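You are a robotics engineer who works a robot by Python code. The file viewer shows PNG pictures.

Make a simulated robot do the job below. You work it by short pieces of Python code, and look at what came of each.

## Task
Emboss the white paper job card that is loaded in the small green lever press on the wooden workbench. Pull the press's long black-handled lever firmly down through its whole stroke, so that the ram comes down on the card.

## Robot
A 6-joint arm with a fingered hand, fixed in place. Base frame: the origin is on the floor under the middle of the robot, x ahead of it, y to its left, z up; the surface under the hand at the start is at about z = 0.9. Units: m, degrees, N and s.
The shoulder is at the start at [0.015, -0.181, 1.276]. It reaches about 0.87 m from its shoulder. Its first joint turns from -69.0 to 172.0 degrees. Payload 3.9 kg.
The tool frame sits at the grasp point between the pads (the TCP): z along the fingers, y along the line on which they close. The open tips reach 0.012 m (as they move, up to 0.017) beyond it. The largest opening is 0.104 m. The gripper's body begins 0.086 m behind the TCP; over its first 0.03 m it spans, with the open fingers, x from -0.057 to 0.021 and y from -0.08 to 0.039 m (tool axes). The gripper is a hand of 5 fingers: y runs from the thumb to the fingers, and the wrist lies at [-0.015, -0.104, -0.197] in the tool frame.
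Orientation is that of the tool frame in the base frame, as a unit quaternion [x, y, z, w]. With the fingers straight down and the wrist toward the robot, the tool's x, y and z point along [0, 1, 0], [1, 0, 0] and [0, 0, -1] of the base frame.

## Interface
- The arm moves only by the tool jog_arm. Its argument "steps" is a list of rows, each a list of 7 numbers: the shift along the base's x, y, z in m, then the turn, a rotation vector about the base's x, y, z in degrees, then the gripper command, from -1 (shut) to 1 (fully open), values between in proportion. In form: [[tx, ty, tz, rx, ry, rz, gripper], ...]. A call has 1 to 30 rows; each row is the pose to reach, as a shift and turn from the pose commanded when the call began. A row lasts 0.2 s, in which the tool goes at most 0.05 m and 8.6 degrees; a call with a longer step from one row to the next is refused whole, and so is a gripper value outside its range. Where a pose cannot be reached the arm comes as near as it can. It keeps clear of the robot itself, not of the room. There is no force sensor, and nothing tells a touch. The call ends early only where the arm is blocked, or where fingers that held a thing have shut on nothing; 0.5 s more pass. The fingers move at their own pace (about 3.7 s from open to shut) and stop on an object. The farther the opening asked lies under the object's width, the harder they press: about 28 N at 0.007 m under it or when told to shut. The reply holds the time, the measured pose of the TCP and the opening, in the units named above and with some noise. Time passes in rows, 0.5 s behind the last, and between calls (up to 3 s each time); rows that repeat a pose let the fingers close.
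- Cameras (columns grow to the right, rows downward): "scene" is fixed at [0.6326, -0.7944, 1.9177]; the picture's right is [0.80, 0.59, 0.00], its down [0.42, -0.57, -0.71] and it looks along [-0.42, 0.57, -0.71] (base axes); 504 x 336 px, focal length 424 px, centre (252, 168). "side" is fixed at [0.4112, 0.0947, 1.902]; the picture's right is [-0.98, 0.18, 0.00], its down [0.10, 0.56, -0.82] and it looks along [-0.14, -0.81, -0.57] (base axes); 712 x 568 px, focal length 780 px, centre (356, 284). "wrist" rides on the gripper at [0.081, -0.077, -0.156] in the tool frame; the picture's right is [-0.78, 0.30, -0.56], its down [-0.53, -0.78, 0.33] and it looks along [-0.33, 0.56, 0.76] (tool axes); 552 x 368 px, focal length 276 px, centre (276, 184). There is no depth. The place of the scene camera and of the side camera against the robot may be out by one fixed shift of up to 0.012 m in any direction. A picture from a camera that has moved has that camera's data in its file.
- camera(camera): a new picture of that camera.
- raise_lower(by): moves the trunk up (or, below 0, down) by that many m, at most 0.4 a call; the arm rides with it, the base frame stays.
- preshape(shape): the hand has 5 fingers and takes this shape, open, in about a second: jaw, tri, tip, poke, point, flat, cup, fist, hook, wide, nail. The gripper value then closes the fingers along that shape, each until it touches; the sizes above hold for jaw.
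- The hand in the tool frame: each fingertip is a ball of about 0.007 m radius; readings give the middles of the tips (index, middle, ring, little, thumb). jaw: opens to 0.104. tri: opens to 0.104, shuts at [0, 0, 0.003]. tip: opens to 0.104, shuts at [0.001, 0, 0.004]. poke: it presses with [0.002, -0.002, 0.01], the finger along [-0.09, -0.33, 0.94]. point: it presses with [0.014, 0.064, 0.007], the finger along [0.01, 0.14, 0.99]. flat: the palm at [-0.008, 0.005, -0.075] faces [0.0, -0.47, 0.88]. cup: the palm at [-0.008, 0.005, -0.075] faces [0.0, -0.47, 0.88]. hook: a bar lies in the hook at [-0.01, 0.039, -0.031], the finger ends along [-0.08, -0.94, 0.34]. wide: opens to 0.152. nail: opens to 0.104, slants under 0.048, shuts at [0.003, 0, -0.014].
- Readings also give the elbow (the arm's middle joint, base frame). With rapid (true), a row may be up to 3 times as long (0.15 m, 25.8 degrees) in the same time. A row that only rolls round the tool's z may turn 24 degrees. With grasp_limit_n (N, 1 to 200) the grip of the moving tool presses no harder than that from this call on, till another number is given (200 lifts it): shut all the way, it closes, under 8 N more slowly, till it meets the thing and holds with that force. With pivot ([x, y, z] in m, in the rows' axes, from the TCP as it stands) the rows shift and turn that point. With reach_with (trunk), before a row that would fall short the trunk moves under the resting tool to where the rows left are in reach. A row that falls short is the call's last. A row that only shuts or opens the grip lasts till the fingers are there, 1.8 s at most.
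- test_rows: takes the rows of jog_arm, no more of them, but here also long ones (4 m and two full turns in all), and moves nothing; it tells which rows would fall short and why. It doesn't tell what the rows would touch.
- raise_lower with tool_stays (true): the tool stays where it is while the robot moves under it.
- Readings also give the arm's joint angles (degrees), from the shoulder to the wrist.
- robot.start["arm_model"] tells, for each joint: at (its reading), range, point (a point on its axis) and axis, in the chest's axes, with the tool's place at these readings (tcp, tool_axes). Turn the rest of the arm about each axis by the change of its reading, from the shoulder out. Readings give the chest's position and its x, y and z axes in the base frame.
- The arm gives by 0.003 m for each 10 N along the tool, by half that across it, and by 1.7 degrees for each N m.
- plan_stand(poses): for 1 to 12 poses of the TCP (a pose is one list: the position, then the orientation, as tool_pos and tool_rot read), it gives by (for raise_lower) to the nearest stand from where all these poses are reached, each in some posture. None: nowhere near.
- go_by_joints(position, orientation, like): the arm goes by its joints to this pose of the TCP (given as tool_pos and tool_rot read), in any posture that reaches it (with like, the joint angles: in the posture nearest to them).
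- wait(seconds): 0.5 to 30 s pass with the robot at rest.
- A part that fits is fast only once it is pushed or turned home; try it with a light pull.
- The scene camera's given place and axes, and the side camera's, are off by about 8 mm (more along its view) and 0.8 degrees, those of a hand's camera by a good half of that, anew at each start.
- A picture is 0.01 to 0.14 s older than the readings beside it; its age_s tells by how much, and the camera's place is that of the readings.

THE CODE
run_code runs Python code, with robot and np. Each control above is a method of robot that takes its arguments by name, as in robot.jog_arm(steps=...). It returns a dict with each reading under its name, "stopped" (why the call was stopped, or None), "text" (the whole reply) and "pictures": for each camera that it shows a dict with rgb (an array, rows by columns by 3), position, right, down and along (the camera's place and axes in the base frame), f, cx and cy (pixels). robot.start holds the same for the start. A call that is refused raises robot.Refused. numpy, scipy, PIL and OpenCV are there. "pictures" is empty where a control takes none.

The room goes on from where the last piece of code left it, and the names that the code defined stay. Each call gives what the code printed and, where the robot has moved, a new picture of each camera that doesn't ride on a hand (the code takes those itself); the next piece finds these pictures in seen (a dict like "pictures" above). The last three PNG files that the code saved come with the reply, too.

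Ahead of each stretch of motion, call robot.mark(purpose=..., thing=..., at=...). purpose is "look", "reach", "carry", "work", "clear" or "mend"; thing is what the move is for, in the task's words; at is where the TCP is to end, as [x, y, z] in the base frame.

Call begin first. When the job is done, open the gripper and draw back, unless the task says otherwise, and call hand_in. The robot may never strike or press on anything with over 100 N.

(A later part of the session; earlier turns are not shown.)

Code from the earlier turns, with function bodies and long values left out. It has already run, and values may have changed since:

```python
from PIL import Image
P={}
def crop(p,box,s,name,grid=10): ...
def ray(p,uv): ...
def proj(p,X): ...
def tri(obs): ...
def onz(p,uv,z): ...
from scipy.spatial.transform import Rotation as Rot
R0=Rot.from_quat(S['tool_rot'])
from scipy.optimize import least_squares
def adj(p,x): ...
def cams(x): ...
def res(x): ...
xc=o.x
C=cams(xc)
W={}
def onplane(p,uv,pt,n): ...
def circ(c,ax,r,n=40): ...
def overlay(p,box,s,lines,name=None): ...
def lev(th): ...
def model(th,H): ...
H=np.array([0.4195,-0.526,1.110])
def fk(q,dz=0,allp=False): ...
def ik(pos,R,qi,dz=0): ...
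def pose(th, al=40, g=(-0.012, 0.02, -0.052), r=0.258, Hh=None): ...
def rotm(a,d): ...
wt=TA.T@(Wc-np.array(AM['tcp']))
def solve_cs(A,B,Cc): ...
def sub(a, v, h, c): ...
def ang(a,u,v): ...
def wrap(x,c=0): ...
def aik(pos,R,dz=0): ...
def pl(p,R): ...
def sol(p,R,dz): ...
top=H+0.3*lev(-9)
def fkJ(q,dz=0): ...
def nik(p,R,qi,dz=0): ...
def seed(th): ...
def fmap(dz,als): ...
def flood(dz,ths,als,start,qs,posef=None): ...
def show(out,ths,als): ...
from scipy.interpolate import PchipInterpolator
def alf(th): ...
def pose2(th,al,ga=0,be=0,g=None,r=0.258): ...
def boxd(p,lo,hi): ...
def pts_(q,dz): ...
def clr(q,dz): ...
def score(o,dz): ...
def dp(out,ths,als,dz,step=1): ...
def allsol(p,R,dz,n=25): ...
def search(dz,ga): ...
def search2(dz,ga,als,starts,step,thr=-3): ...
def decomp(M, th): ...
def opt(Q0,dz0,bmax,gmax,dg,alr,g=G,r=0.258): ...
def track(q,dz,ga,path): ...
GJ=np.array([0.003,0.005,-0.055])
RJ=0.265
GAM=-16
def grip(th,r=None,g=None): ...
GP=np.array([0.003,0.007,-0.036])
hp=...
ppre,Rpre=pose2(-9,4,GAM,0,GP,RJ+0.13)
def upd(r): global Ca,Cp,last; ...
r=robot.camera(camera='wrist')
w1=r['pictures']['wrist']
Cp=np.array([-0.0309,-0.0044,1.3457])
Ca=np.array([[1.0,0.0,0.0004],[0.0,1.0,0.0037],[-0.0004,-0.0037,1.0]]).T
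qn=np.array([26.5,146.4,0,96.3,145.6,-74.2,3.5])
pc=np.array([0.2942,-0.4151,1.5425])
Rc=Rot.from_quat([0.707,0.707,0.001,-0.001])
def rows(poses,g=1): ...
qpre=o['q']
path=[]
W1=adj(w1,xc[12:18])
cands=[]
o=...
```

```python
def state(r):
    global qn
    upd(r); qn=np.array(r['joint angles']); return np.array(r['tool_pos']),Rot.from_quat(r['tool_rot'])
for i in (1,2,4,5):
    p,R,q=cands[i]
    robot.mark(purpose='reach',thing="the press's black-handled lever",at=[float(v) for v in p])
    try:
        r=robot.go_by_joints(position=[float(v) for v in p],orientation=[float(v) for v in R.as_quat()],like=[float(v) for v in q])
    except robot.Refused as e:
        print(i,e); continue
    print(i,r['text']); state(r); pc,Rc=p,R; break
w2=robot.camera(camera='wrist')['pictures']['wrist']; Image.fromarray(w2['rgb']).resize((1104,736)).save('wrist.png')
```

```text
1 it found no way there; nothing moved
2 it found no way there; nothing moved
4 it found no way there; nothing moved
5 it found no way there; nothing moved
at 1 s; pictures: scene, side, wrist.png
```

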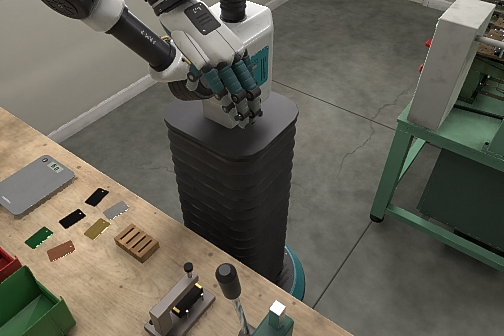

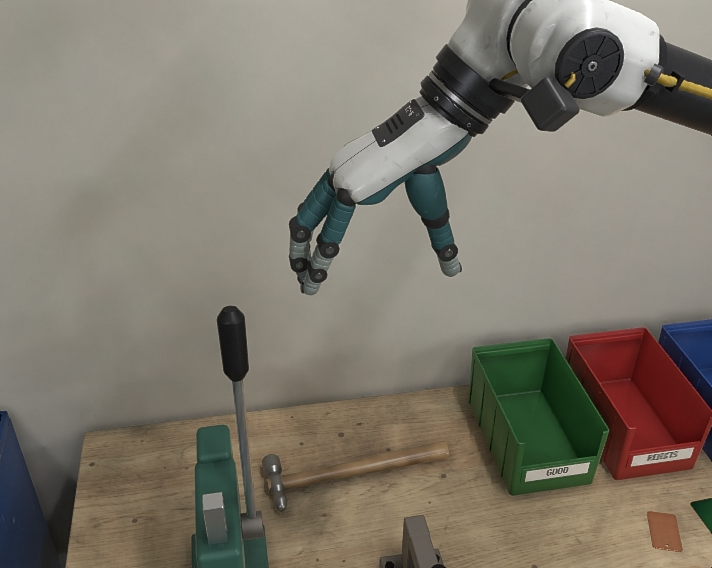

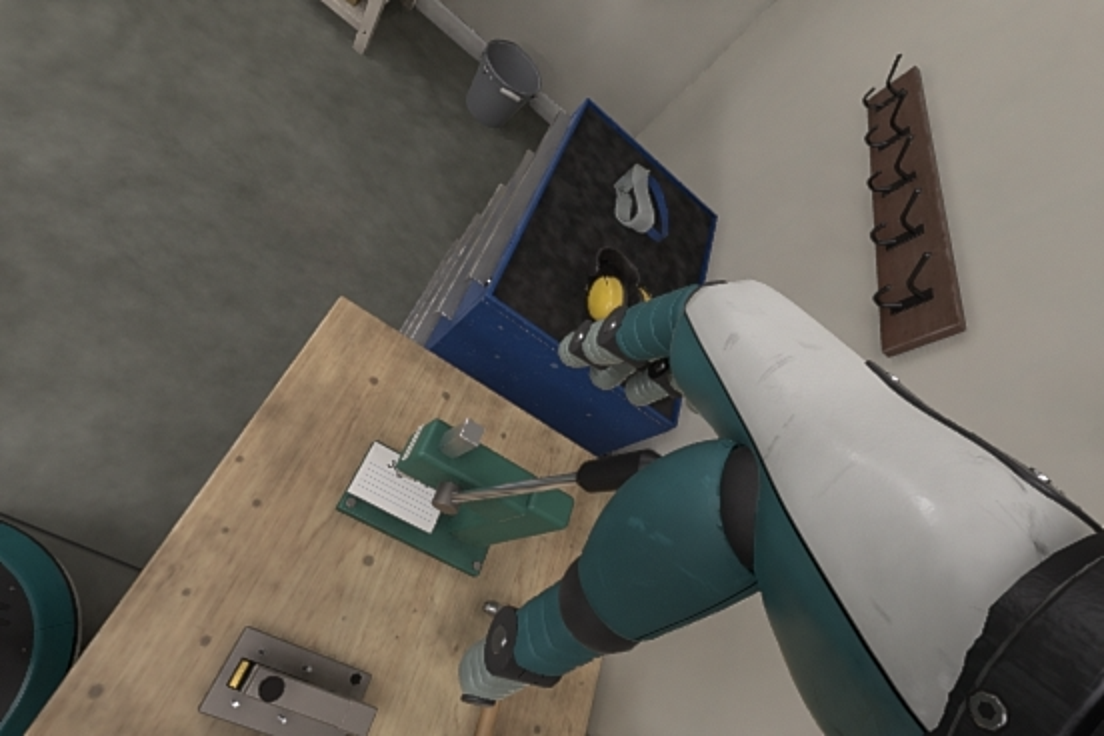

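```python
def fkp(q): 
    p,M,J=fkJ(q);return p,Rot.from_matrix(M)
def sdet(q):
    J=fkJ(q)[2];return np.sign(np.linalg.det(J))*np.linalg.svd(J,compute_uv=False)[-1]*1000
p,R,qA=cands[1]
for s in np.linspace(0,1,11): q=qn+(qA-qn)*s;print(round(s,1),q.round(0),round(sdet(q)))
# the two branches at the pose over the handle
for up,al,be in ((0.15,14,-6),(0.15,18,-6),(0.15,20,-6),(0.15,22,-6),(0.14,12,0),(0.14,15,0),(0.14,17,0),(0.14,19,0)):
    p,R=pose2(-9,al,GAM,be,GP,RJ+up);o=nik(p,R,qA);o2=nik(p,R,[10,110,0,65,190,-55,10.])
    print(up,al,be,o['ok'],o['q'].round(0),round(o['sv']*o['det']),'|',o2['ok'],o2['q'].round(0))
def txt(r): return r['text'].split('\nfingertips')[0]
for up,al,be in ((0.15,14,-6),(0.15,19,-6),(0.14,14,0)):
    q=nik(*pose2(-9,al,GAM,be,GP,RJ+up),qA)['q']
    path=[fkp(qn+(q-qn)*s) for s in np.linspace(0,1,17)[1:]]
    path+=[pose2(-9,al+(-5-al)*s,GAM,be*(1-s),GP,RJ+up*(1-s)) for s in np.linspace(0,1,6)[1:]]
    path+=[grip(th) for th in range(3,100,12)]
    print(len(path),txt(robot.test_rows(steps=rows(path))))
```

```text
0.0 [ 26. 146.   0.  96. 146. -74.   4.] 85
0.1 [ 29. 140.   0.  92. 145. -74.   6.] 74
0.2 [ 32. 133.   0.  88. 145. -75.   9.] 63
0.3 [ 35. 126.   0.  84. 145. -75.  11.] 51
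0.4 [ 38. 119.   0.  80. 144. -75.  14.] 39
0.5 [ 41. 112.   0.  76. 144. -75.  16.] 27
0.6 [ 44. 105.   0.  72. 143. -75.  19.] 14
0.7 [ 47.  98.   0.  69. 143. -75.  21.] 1
0.8 [ 50.  92.   0.  65. 143. -76.  24.] -11
0.9 [ 53.  85.   0.  61. 142. -76.  26.] -22
1.0 [ 56.  78.   0.  57. 142. -76.  29.] -30
0.15 14 -6 True [ 56.  78.   0.  57. 142. -76.  29.] -30 | True [-18. 114.   0.  38. 223. -85.  -2.]
0.15 18 -6 True [ 44.  84.   0.  61. 153. -67.  25.] -24 | True [ -5. 110.   0.  47. 211. -74.  -1.]
0.15 20 -6 True [ 37.  89.   0.  62. 161. -63.  21.] -17 | True [  2. 107.   0.  52. 204. -68.   1.]
0.15 22 -6 True [ 23.  97.   0.  61. 178. -60.  13.] -4 | True [ 17. 100.   0.  59. 187. -61.   8.]
0.14 12 0 True [ 48.  80.   0.  57. 153. -73.  27.] -29 | True [-18. 112.   0.  40. 226. -84.  -1.]
0.14 15 0 True [ 39.  85.   0.  59. 162. -67.  24.] -23 | True [ -8. 109.   0.  47. 217. -76.  -0.]
0.14 17 0 True [ 31.  90.   0.  60. 171. -63.  19.] -16 | True [  0. 106.   0.  52. 208. -70.   2.]
0.14 19 0 False [ 16.  98.   0.  58. 190. -63.  10.] 0 | False [ 16.  98.   0.  58. 190. -63.  10.]
30 would fall short: row 13, 14 (row 13: joint 4 at its end (1 is at the shoulder); short by 0.007 m and 2.0 degrees; another posture of the arm reaches the last pose; with reach_with the robot looks for a place from which the rows are in reach)
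30 every row is in reach
30 every row is in reach
at 1 s; pictures: scene, side
```

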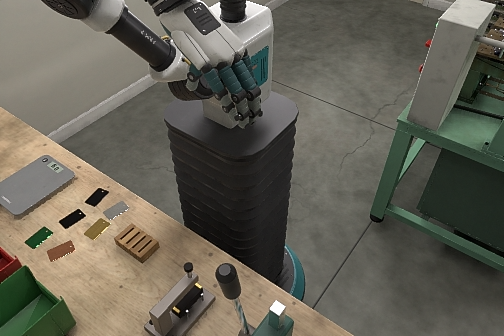

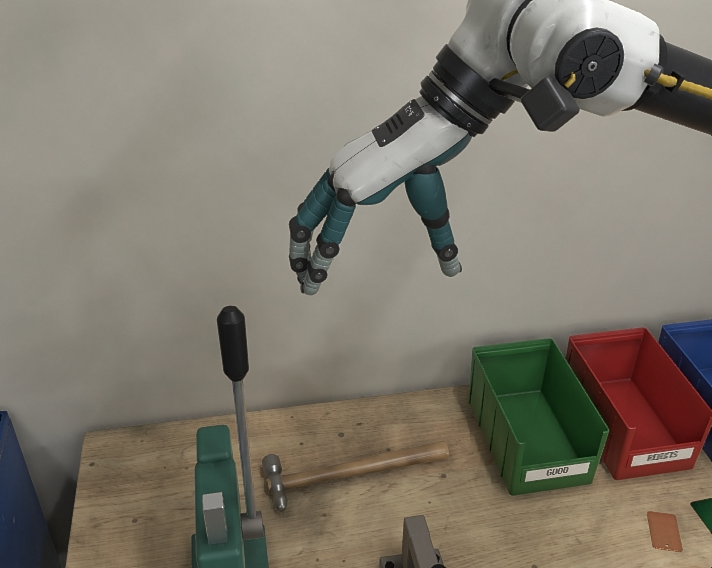

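```python
up,al,be=0.14,14,0
ppre,Rpre=pose2(-9,al,GAM,be,GP,RJ+up)
q=nik(ppre,Rpre,qA)['q']
path=[fkp(qn+(q-qn)*s) for s in np.linspace(0,1,17)[1:]]; path[-1]=(ppre,Rpre)
def steps(path):
    L=[(pc,Rc)]+path
    return max(np.linalg.norm(a[0]-b[0]) for a,b in zip(L,L[1:])),max(np.degrees((a[1]*b[1].inv()).magnitude()) for a,b in zip(L,L[1:]))
def go(path,g=1,**k):
    global pc,Rc,pm,Rm
    r=robot.jog_arm(steps=rows(path,g),**k); print(r['text']); pm,Rm=state(r)
    if r['stopped'] is None: pc,Rc=path[-1]
    else: print('STOPPED',r['stopped']); pc,Rc=pm,Rm
    print('err',(pm-path[-1][0])*1000,np.degrees((Rm*path[-1][1].inv()).as_rotvec()))
    return r
print(steps(path),[round(float(np.linalg.norm(p+R.apply(hp)-top,axis=1).min()),3) for p,R in path])
robot.mark(purpose='reach',thing="the press's black-handled lever",at=[float(v) for v in ppre])
r=go(path)
w2=robot.camera(camera='wrist')['pictures']['wrist']; Image.fromarray(w2['rgb']).resize((1104,736)).save('wrist.png')
```

```text
(np.float64(0.01720307142323872), np.float64(6.548750316553659)) [0.186, 0.182, 0.178, 0.174, 0.167, 0.161, 0.153, 0.146, 0.138, 0.129, 0.122, 0.114, 0.1, 0.083, 0.067, 0.053]
clock: 6.2
tool_pos: [0.4233, -0.5508, 1.515]
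tool_rot: [0.445, 0.441, 0.665, -0.406]
opening: 0.1037
shape: jaw
fingertips: [[0.0065, 0.0575, 0.0029], [-0.0107, 0.059, 0.0041], [-0.0279, 0.0594, 0.0001], [-0.0431, 0.0565, -0.0194], [-0.0009, -0.0583, 0.0019]]
joint angles: [41.9, 83.9, 0.0, 60.0, 158.9, -67.6, 25.5]
elbow: [0.0517, -0.5099, 1.3391]
joints allow a turn about the tool's z of: [50.0, -10.0]
trunk travel left (down, up): [-0.449, 0.009]
chest position: [-0.0307, -0.0055, 1.3451]
chest axes: [[1.0, 0.0, -0.0003], [0.0, 1.0, 0.0048], [0.0003, -0.0048, 1.0]]
err [1.1302 2.0143 1.5833] [-0.1545  0.1094 -0.0542]
at 6 s; pictures: scene, side, wrist.png
```

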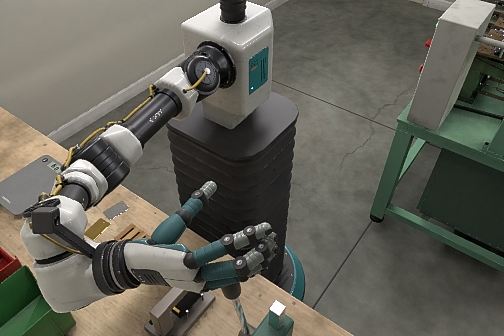

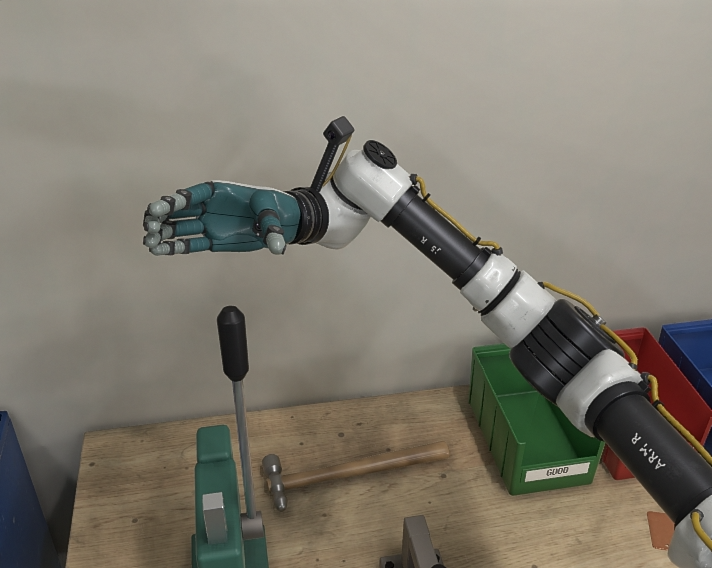

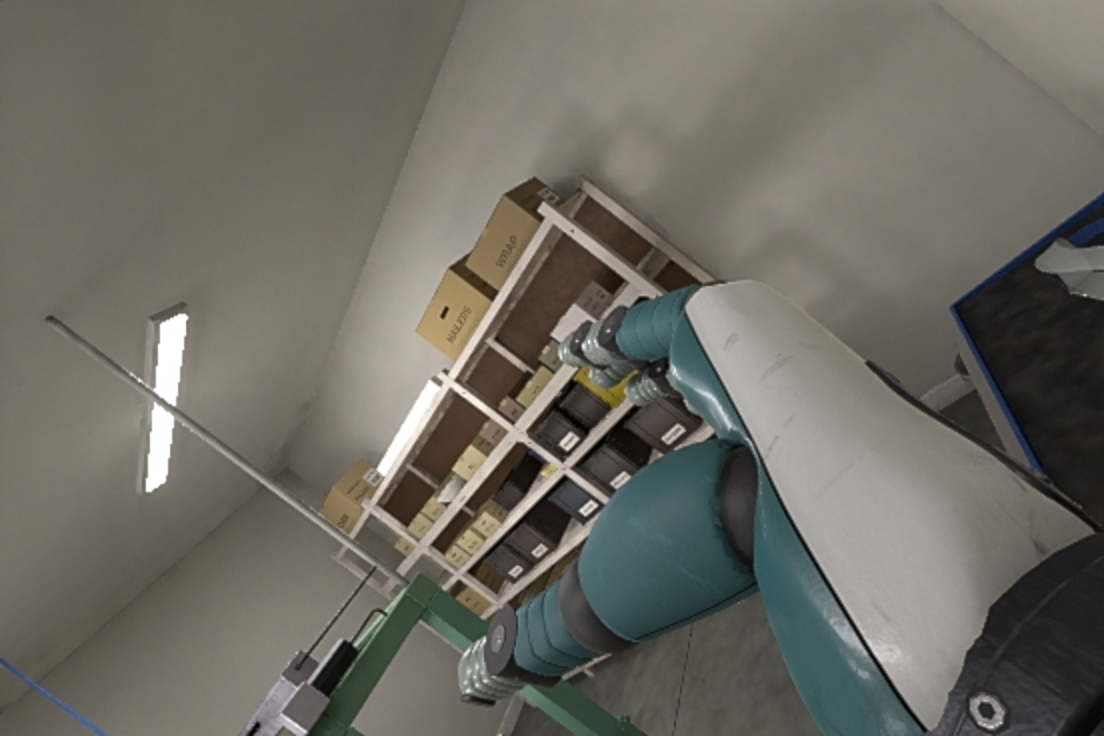

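```python
def cur(c): return dict(C[c],rgb=robot.camera(camera=c)['pictures'][c]['rgb'])
def tipl(p): 
    T=pm+Rm.apply(last['fingertips']); return [circ(t,t-p['position'],0.007) for t in T]
axis=[[H,H+0.45*lev(-9)]]
s2=cur('side');c2=cur('scene')
overlay(s2,(130,165,340,390),5,tipl(s2)+axis+[circ(pm+Rm.apply([-0.008,0.005,-0.075]),Rm.apply([0,-.47,.88]),0.004)],'a.png')
overlay(c2,(120,170,300,310),7,tipl(c2)+axis,'b.png')
_al=PchipInterpolator([-12,-9,8,25,48,63,75,87,100,130],[-5,-6,-15,-19,-19,-14.5,-9,-4,1,8])
q=np.array([46,69,0,45,154,-99,13.])
for th in range(-9,124,12):
    o=nik(*grip(th),q);q=o['q']; print(th,o['ok'],q.round(0),round(o['m']),round(o['sv']),pts_(q,0)[2].round(3))
desc=[pose2(-9,14+(-5-14)*s,GAM,0,GP,RJ+0.14*(1-s)) for s in np.linspace(0,1,6)[1:]]
q=qn
for p,R in desc: o=nik(p,R,q);q=o['q'];print(q.round(0),round(o['sv']))
print(txt(robot.test_rows(steps=rows(desc+[grip(th) for th in range(-9,130,6)]))))
```

```text
-9 True [ 42.  70.   0.  47. 156. -96.  12.] 8 38 [ 0.107 -0.494  1.284]
3 True [ 40.  72.   0.  60. 151. -96.  11.] 13 46 [ 0.101 -0.496  1.285]
15 True [ 37.  73.   0.  74. 145. -94.  11.] 19 49 [ 0.092 -0.499  1.286]
27 True [ 33.  75.   0.  88. 138. -88.  12.] 26 46 [ 0.081 -0.502  1.289]
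39 True [ 28.  76.   0. 102. 127. -82.  16.] 33 41 [ 0.075 -0.503  1.287]
51 True [ 26.  71.   0. 114. 111. -83.  23.] 30 41 [ 0.084 -0.495  1.26 ]
63 True [ 20.  64.   0. 124.  92. -84.  28.] 20 39 [ 0.088 -0.48   1.22 ]
75 True [ 15.  49.   0. 131.  67. -93.  27.] 13 43 [ 0.096 -0.432  1.144]
87 True [  11.   29.    0.  132.   39. -102.   11.] 12 48 [ 0.093 -0.344  1.068]
99 True [  4.  18.   0. 129.  20. -95.  -5.] 15 61 [ 0.064 -0.283  1.034]
111 True [ -2.  14.   0. 123.   9. -82. -14.] 21 79 [ 0.031 -0.26   1.024]
123 True [ -6.  13.   0. 116.   2. -68. -19.] 28 97 [ 0.007 -0.257  1.022]
[ 41.  81.   0.  56. 160. -74.  22.] 28
[ 42.  78.   0.  53. 159. -80.  19.] 31
[ 44.  75.   0.  49. 157. -86.  17.] 33
[ 46.  72.   0.  45. 154. -93.  15.] 33
[  51.   68.    0.   39.  149. -101.   13.] 30
every row is in reach
at 6 s; pictures: scene, side, a.png, b.png
```

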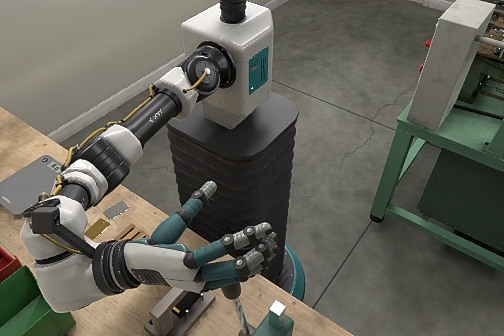

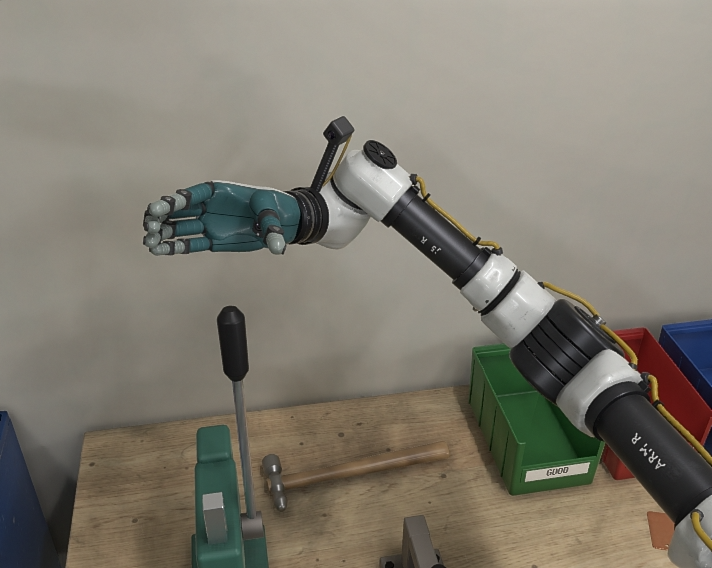

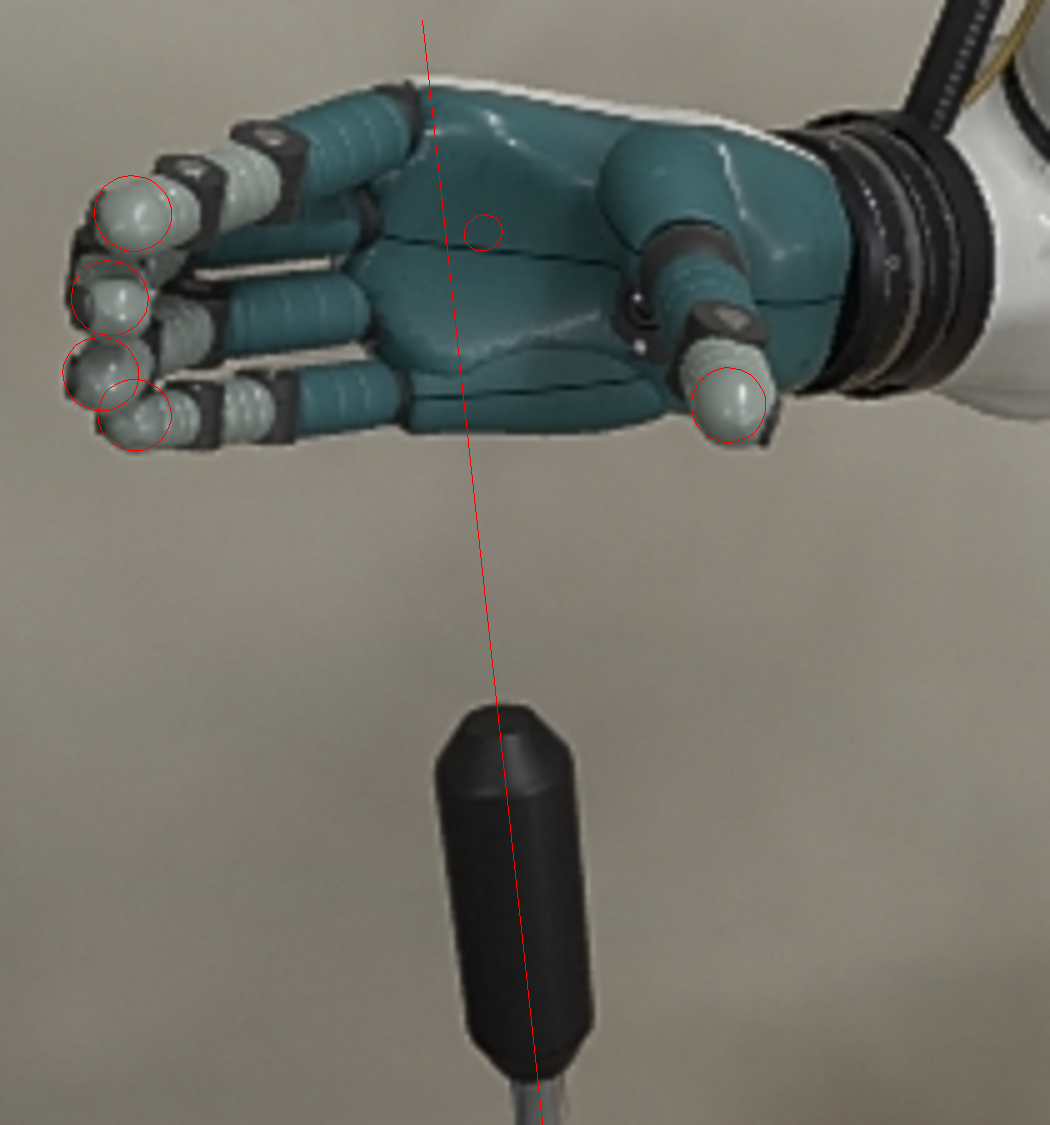

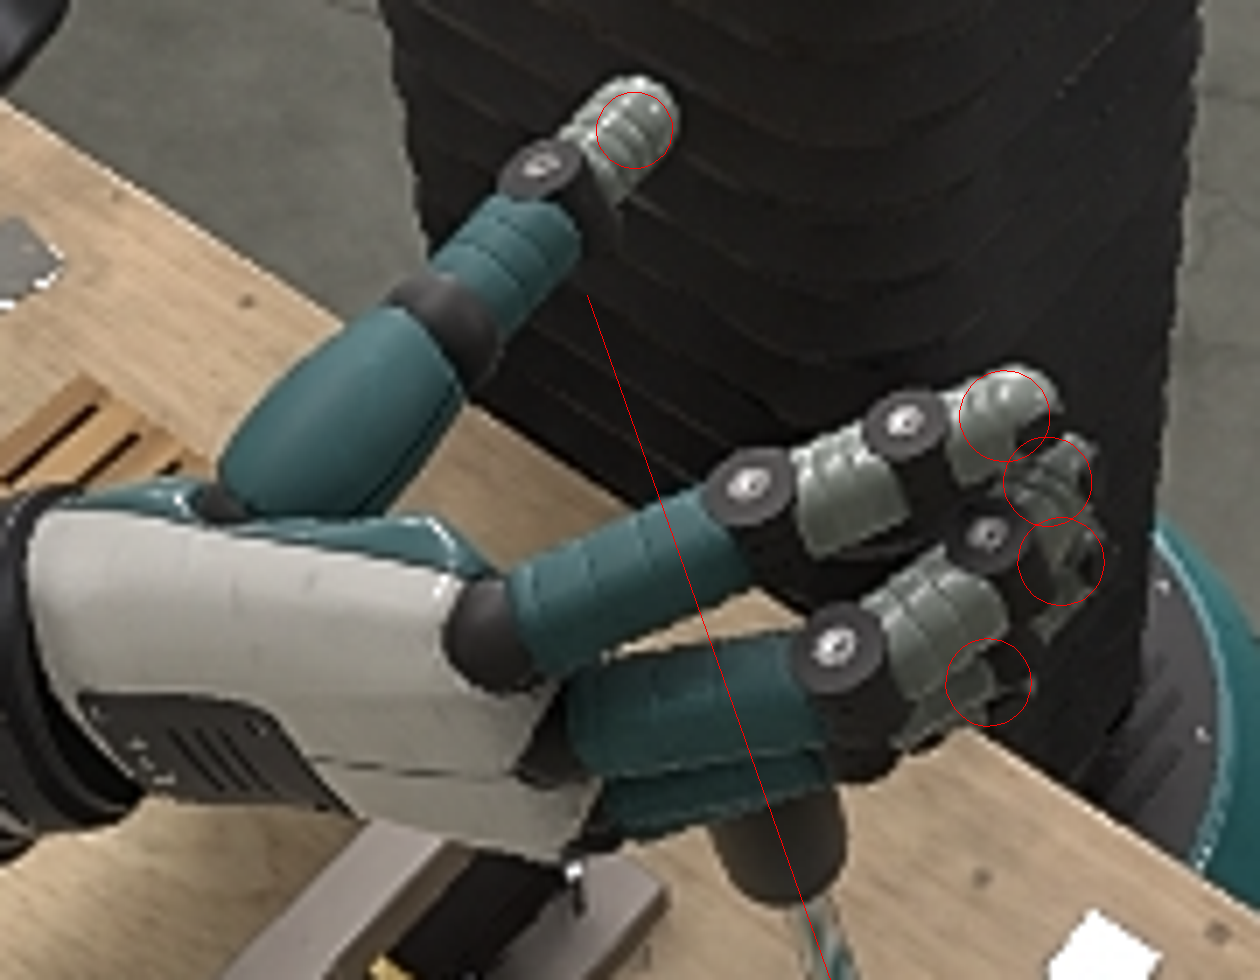

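```python
def sm(s): s=np.clip(s,0,1); return s*s*(3-2*s)
path=[];gs=[]
N=11
for i in range(1,N+1):
    s=i/N; a=sm(s/0.85); b=sm((s-0.55)/0.45)
    path.append(pose2(-9,14+(-6-14)*a,GAM,0,GP+(GJ+[0,0,0.002]-GP)*b,RJ+0.14*(1-a))); gs.append(1-1.0*np.clip((s-0.3)/0.7,0,1))
path+=[path[-1]];gs+=[-1]
print(steps(path),txt(robot.test_rows(steps=rows(path,gs))))
robot.mark(purpose='reach',thing="the press's black-handled lever",at=[float(v) for v in path[-1][0]])
r=go(path,gs,grasp_limit_n=12)
s3=cur('side');c3=cur('scene')
overlay(s3,(130,280,340,568),4,tipl(s3)+model(-9,H),'a.png')
overlay(c3,(140,210,310,336),7,tipl(c3)+model(-9,H),'b.png')
def wrist():
    return adj(robot.camera(camera='wrist')['pictures']['wrist'],np.r_[(Rm*R0.inv()).apply(xc[12:15]),(Rm*R0.inv()).apply(xc[15:18])])
w3=wrist(); overlay(w3,(0,0,552,368),2,model(-9,H)[3:5],'wrist.png')
```

```text
(np.float64(0.02298640232587144), np.float64(3.1918262821937304)) every row is in reach
clock: 11.7
tool_pos: [0.4107, -0.5111, 1.3753]
tool_rot: [0.368, 0.551, 0.577, -0.477]
opening: 0.0019
shape: jaw
fingertips: [[0.0057, 0.007, 0.0026], [-0.0109, 0.0057, 0.0025], [-0.0274, 0.003, -0.0001], [-0.0429, 0.0048, -0.0122], [-0.0006, -0.0023, 0.0016]]
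joint angles: [42.4, 70.6, 0.0, 47.7, 156.2, -95.3, 12.5]
elbow: [0.1034, -0.4933, 1.2848]
joints allow a turn about the tool's z of: [50.0, -40.0]
trunk travel left (down, up): [-0.449, 0.009]
chest position: [-0.0285, -0.0066, 1.3451]
chest axes: [[1.0, 0.0001, -0.0016], [-0.0001, 1.0, 0.0048], [0.0016, -0.0048, 1.0]]
err [0.4785 3.9062 1.109 ] [-0.3375  0.1086  0.0459]
at 12 s; pictures: scene, side, a.png, b.png, wrist.png
```

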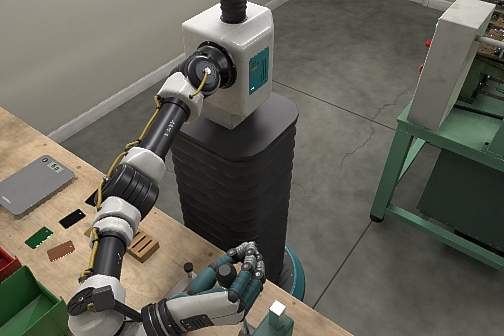

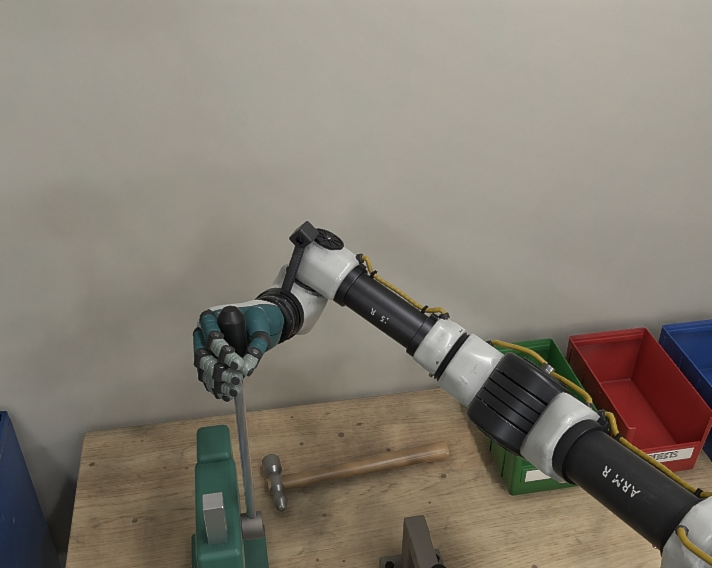

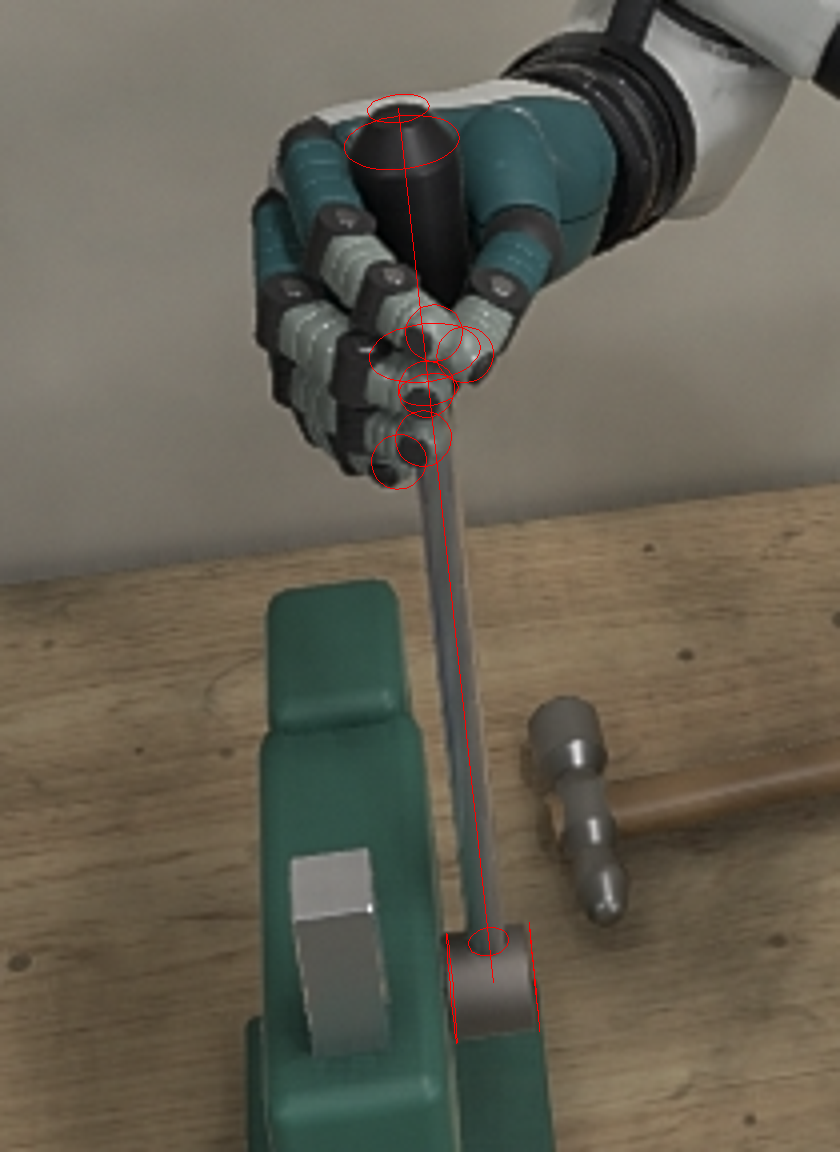

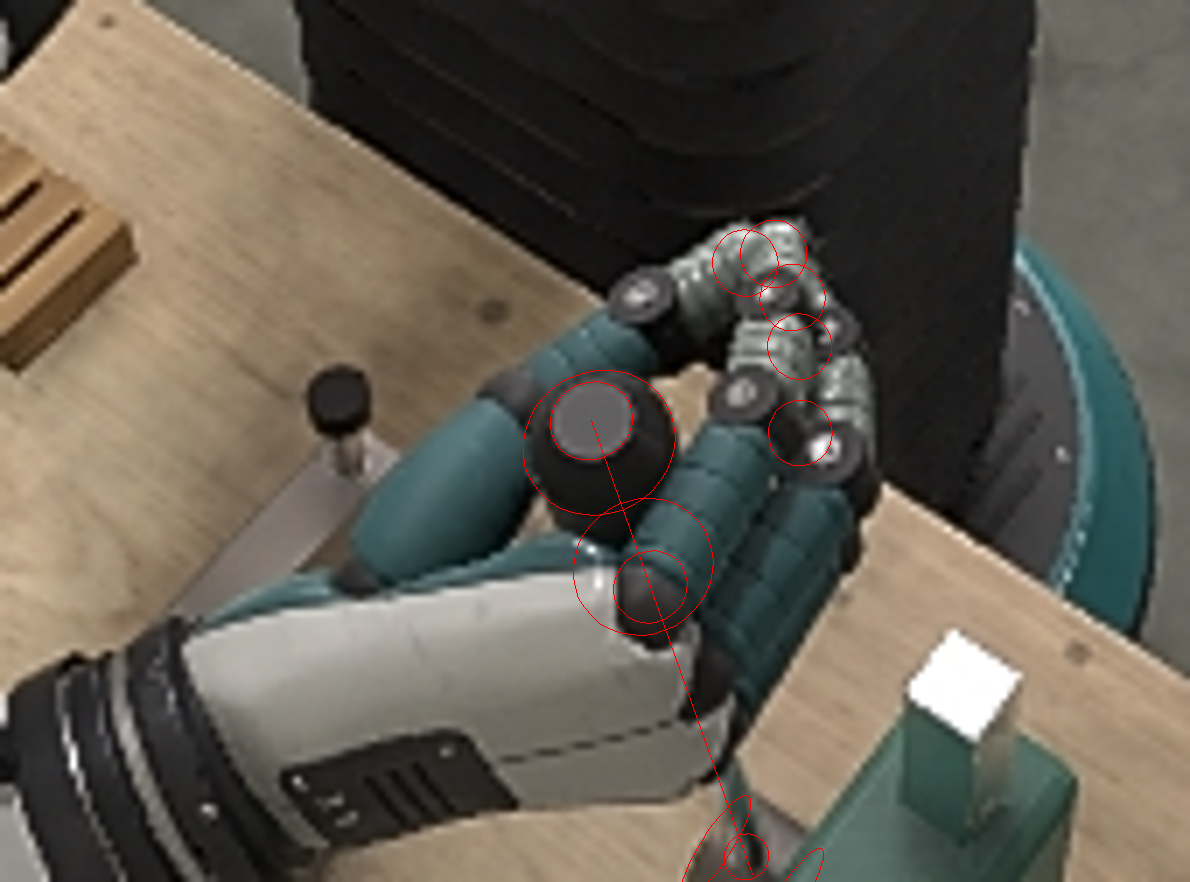

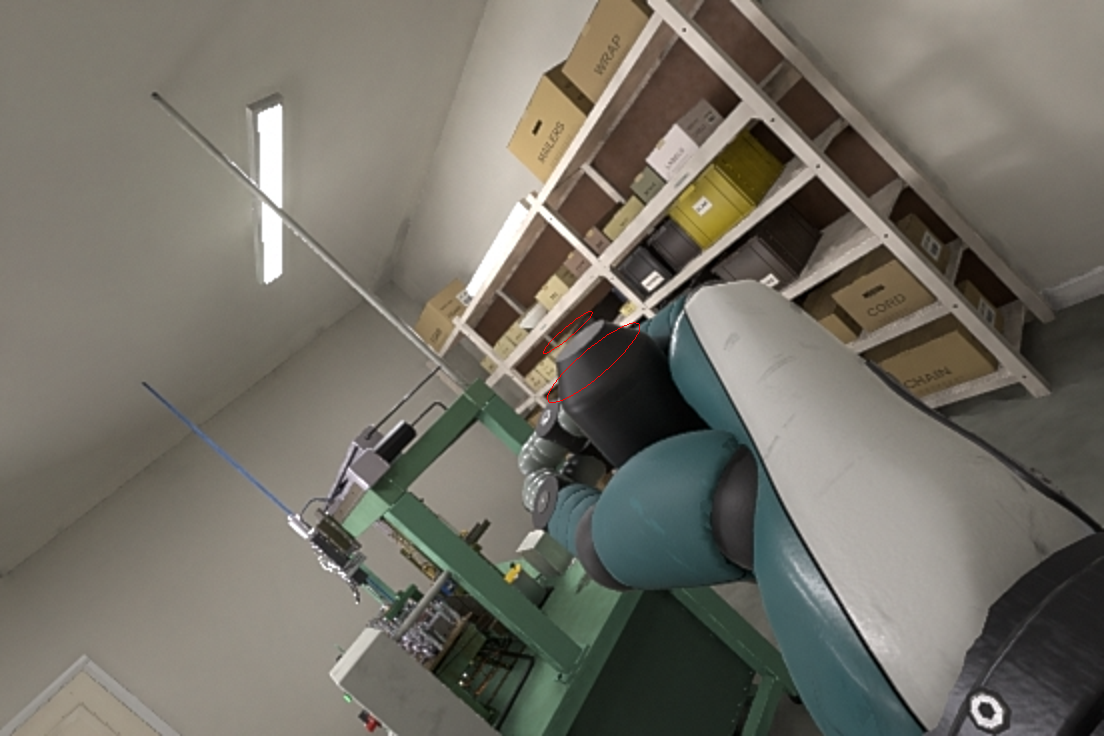

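```python
def arc(a,b,n): return [a+(b-a)*(0.5*s+0.5*sm(s)) for s in np.linspace(0,1,n+1)[1:]]
path=[grip(t) for t in arc(-9,37,12)]
print(steps(path),txt(robot.test_rows(steps=rows(path,-1))))
robot.mark(purpose='work',thing="the press's black-handled lever",at=[float(v) for v in path[-1][0]])
r=go(path,-1)
def look(th):
    global s4,c4,w4
    s4=cur('side');c4=cur('scene');w4=wrist()
    crop(s4,(160,400,320,568),6,'a.png')
    crop(c4,(220,246,330,336),9,'b.png')
    overlay(w4,(0,0,552,368),2,model(th,H)[3:5],'wrist.png')
look(37)
```

```text
(np.float64(0.021343668481074506), np.float64(5.478859142424868)) every row is in reach
clock: 14.6
tool_pos: [0.3993, -0.3298, 1.2859]
tool_rot: [0.486, 0.763, 0.234, -0.355]
opening: 0.0
shape: jaw
fingertips: [[0.0061, 0.0069, 0.0038], [-0.0114, 0.0036, 0.0043], [-0.0266, 0.0009, 0.0013], [-0.0432, 0.0029, -0.0121], [0.0, -0.0033, 0.0021]]
joint angles: [29.3, 75.7, 0.0, 100.2, 129.2, -83.0, 15.7]
elbow: [0.074, -0.4988, 1.2893]
joints allow a turn about the tool's z of: [50.0, -60.0]
trunk travel left (down, up): [-0.449, 0.009]
chest position: [-0.0284, -0.0065, 1.3451]
chest axes: [[1.0, 0.0, -0.0017], [0.0, 1.0, 0.0047], [0.0017, -0.0047, 1.0]]
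err [0.7301 1.9773 1.864 ] [0.1698 0.0889 0.0491]
at 15 s; pictures: scene, side, a.png, b.png, wrist.png
```

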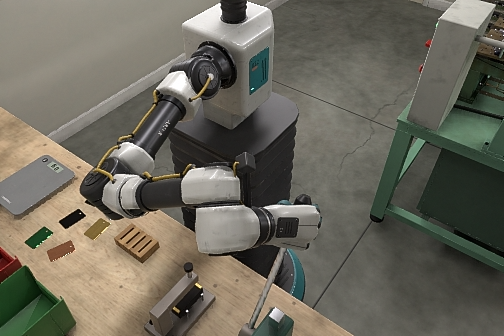

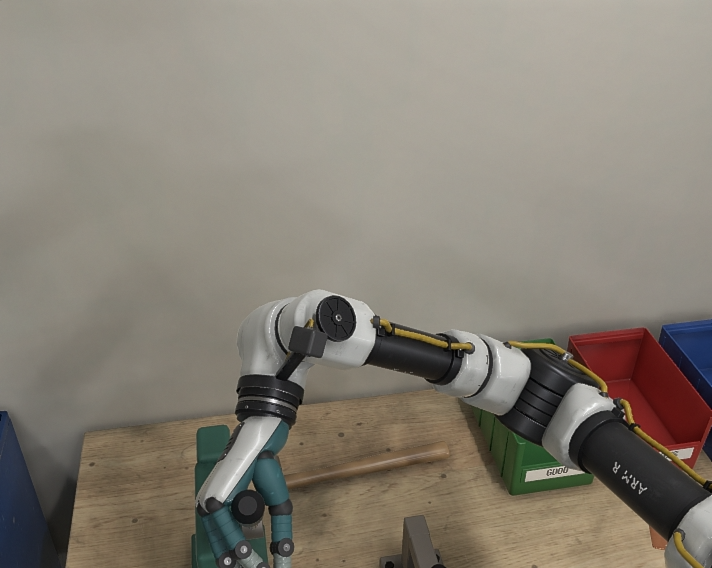

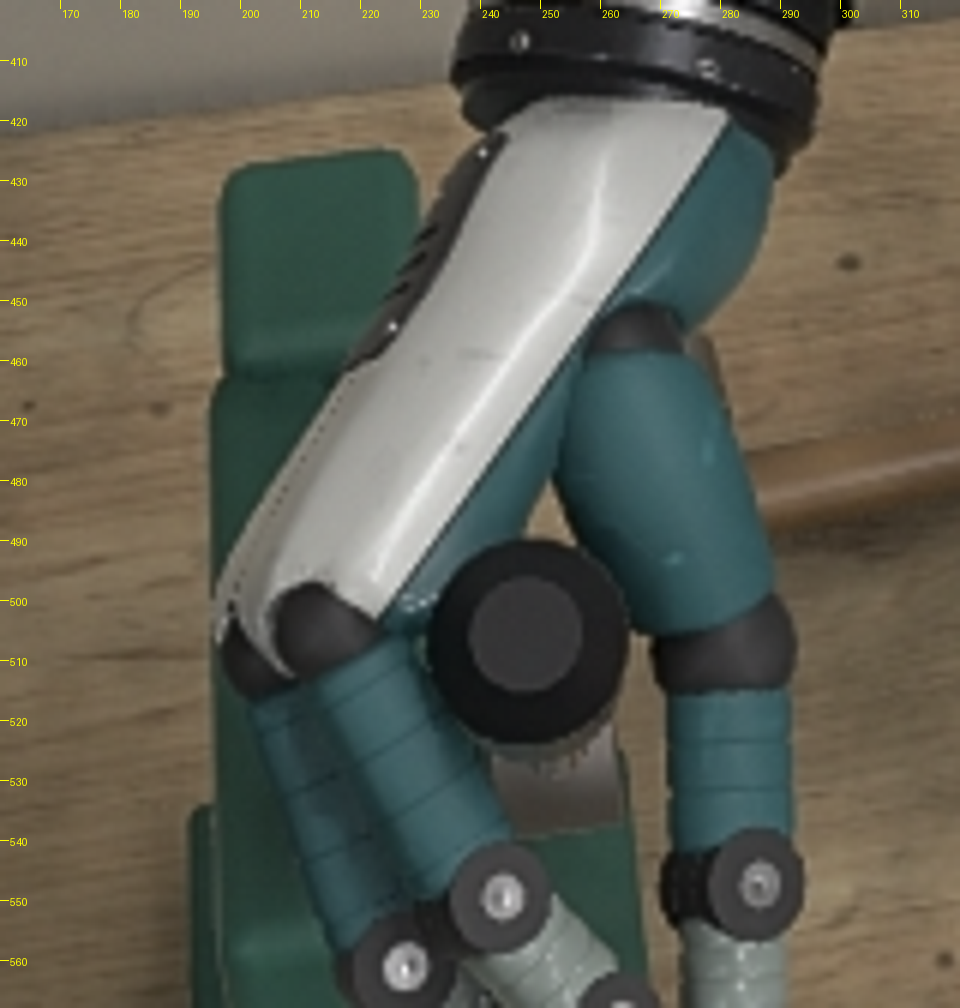

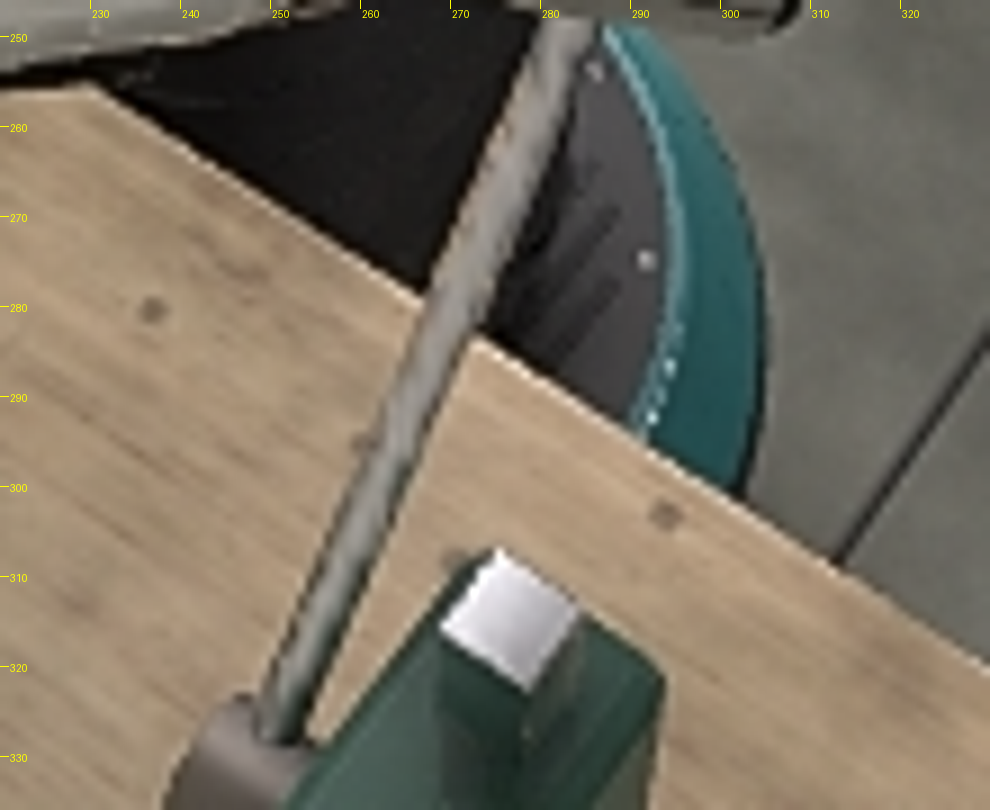

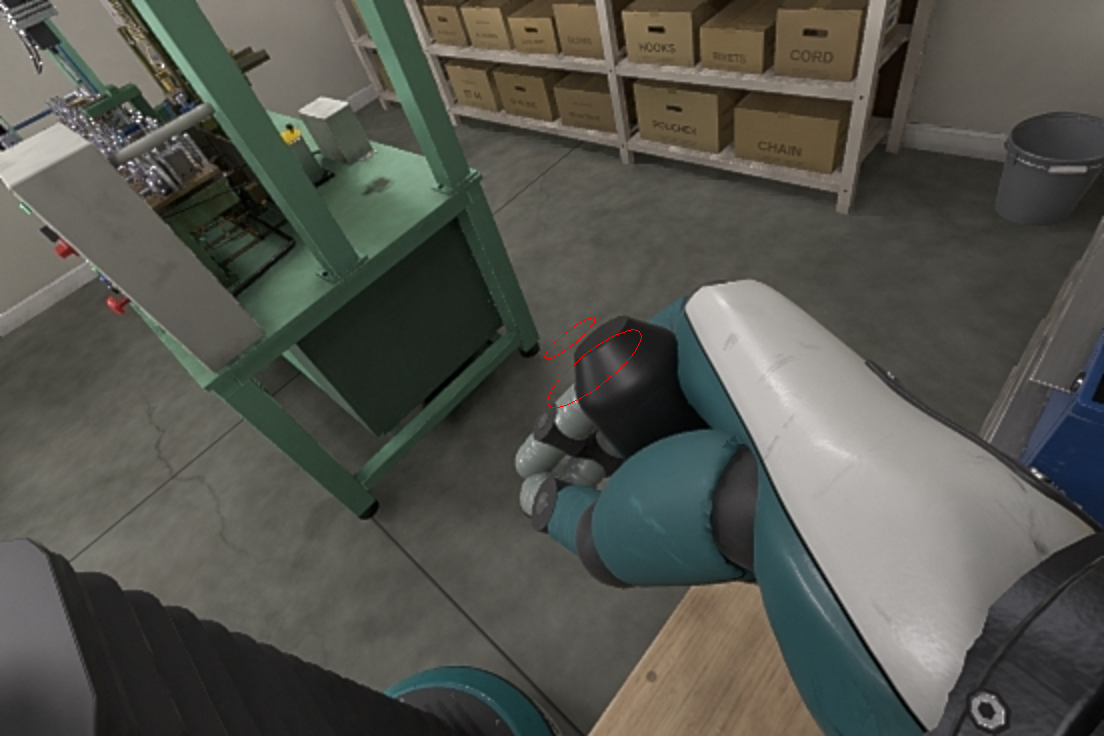

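```python
def ramz(uvs,keys=('ram -x+y','ram +x+y','ram +x-y','ram -x-y'),p=None):
    p=p or C['scene']
    o=least_squares(lambda d:np.concatenate([proj(p,W[k]-[0,0,d[0]])-uv for k,uv in zip(keys,uvs)]),[0.]);return o.x[0],o.fun.round(1)
print(ramz([(220+499/9,246+547/9),(220+581/9,246+608/9),(220+526/9,246+691/9),(220+440/9,246+628/9)]))
X=onplane(C['side'],(160+526/6,400+633/6),H,[1,0,0]);print(X)
for th in (34,35,36,37): print(th,proj(C['side'],H+0.298*lev(th)),(160+526/6,400+633/6))
for uv in [(220+568/9,246+30/9),(220+283/9,246+735/9)]:
    X=onplane(C['scene'],uv,H,[1,0,0]);print(X,np.degrees(np.arctan2(*(X-H)[1:])))
# head bottom corner, die edge at rest
for uv,x in [((209.5,225),0.434),((223.5,219),0.436),((207.5,228.5),0.449),((211,232),0.449)]: print(onplane(C['wrist'],uv,[x,0,0],[1,0,0]))
crop(P['wrist'],(196,215,232,245),28,'c.png',5)
# will the die be in view of the wrist camera further on?
for th in (60,75,90,105):
    p,R=grip(th);D=R*Rm.inv();cam=dict(w4,position=p+D.apply(w4['position']-pm),**{k:D.apply(w4[k]) for k in ('right','down','along')})
    print(th,proj(cam,[0.459,-0.488,0.95]))
```

```text
(np.float64(0.026992411545742296), array([ 0.3,  0.1,  0.3, -0.1,  0.2, -0.1,  0.4,  0.2]))
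[ 0.4195 -0.3922  1.309 ]
34 [245.7964 499.1234] (247.66666666666669, 505.5)
35 [246.3715 505.3219] (247.66666666666669, 505.5)
36 [246.9525 511.5611] (247.66666666666669, 505.5)
37 [247.5391 517.8371] (247.66666666666669, 505.5)
[ 0.4195 -0.4172  1.2679] 34.55727576366755
[ 0.4195 -0.5132  1.1187] 55.76170140210367
[ 0.434  -0.4596  1.0895]
[ 0.436  -0.4654  1.1464]
[ 0.449  -0.4739  1.027 ]
[ 0.449  -0.487   1.0185]
60 [403.0135 360.3351]
75 [381.147 355.55 ]
90 [367.8886 353.4942]
105 [368.536  351.5901]
at 15 s; pictures: c.png
```

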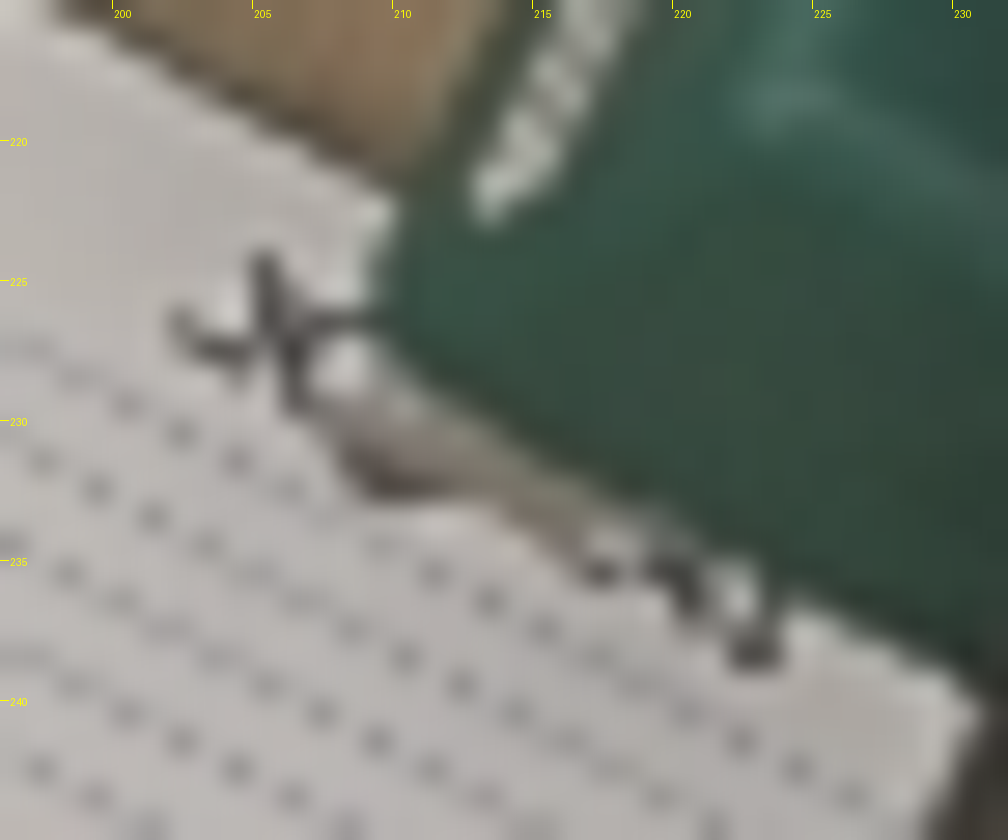

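```python
path=[grip(t) for t in arc(37,64,9)]
print(steps(path),txt(robot.test_rows(steps=rows(path,-1))))
robot.mark(purpose='work',thing="the press's black-handled lever",at=[float(v) for v in path[-1][0]])
r=go(path,-1)
def look(th):
    global s4,c4,w4
    c4=cur('scene');w4=wrist()
    crop(c4,(230,246,340,336),9,'b.png')
    overlay(w4,(0,0,552,368),2,model(th,H)[3:5],'wrist.png')
    crop(w4,(310,288,430,368),10,'a.png')
    print([proj(w4,[0.459,-0.4886,z]).round(1) for z in (0.94,0.95,0.96,0.98,1.0)])
look(62)
```

```text
(np.float64(0.01723230674197706), np.float64(3.6258318539868974)) every row is in reach
clock: 17.0
tool_pos: [0.4039, -0.2713, 1.18]
tool_rot: [0.566, 0.793, 0.08, -0.211]
opening: 0.0
shape: jaw
fingertips: [[0.0061, 0.0069, 0.0038], [-0.0114, 0.0036, 0.0043], [-0.0276, 0.0028, -0.0001], [-0.0428, 0.0046, -0.012], [0.0, -0.0033, 0.0021]]
joint angles: [20.9, 63.0, 0.0, 125.3, 90.3, -85.5, 29.5]
elbow: [0.091, -0.4774, 1.2157]
joints allow a turn about the tool's z of: [30.0, -70.0]
trunk travel left (down, up): [-0.449, 0.009]
chest position: [-0.0263, -0.0059, 1.3453]
chest axes: [[1.0, 0.0001, -0.0027], [0.0, 1.0, 0.0041], [0.0027, -0.0041, 1.0]]
err [1.1301 0.7889 4.1471] [ 0.0511  0.6281 -0.0437]
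[array([396.2, 358. ]), array([400. , 358.9]), array([404.1, 359.9]), array([412.8, 361.9]), array([422.4, 364.1])]
at 17 s; pictures: scene, side, b.png, wrist.png, a.png
```

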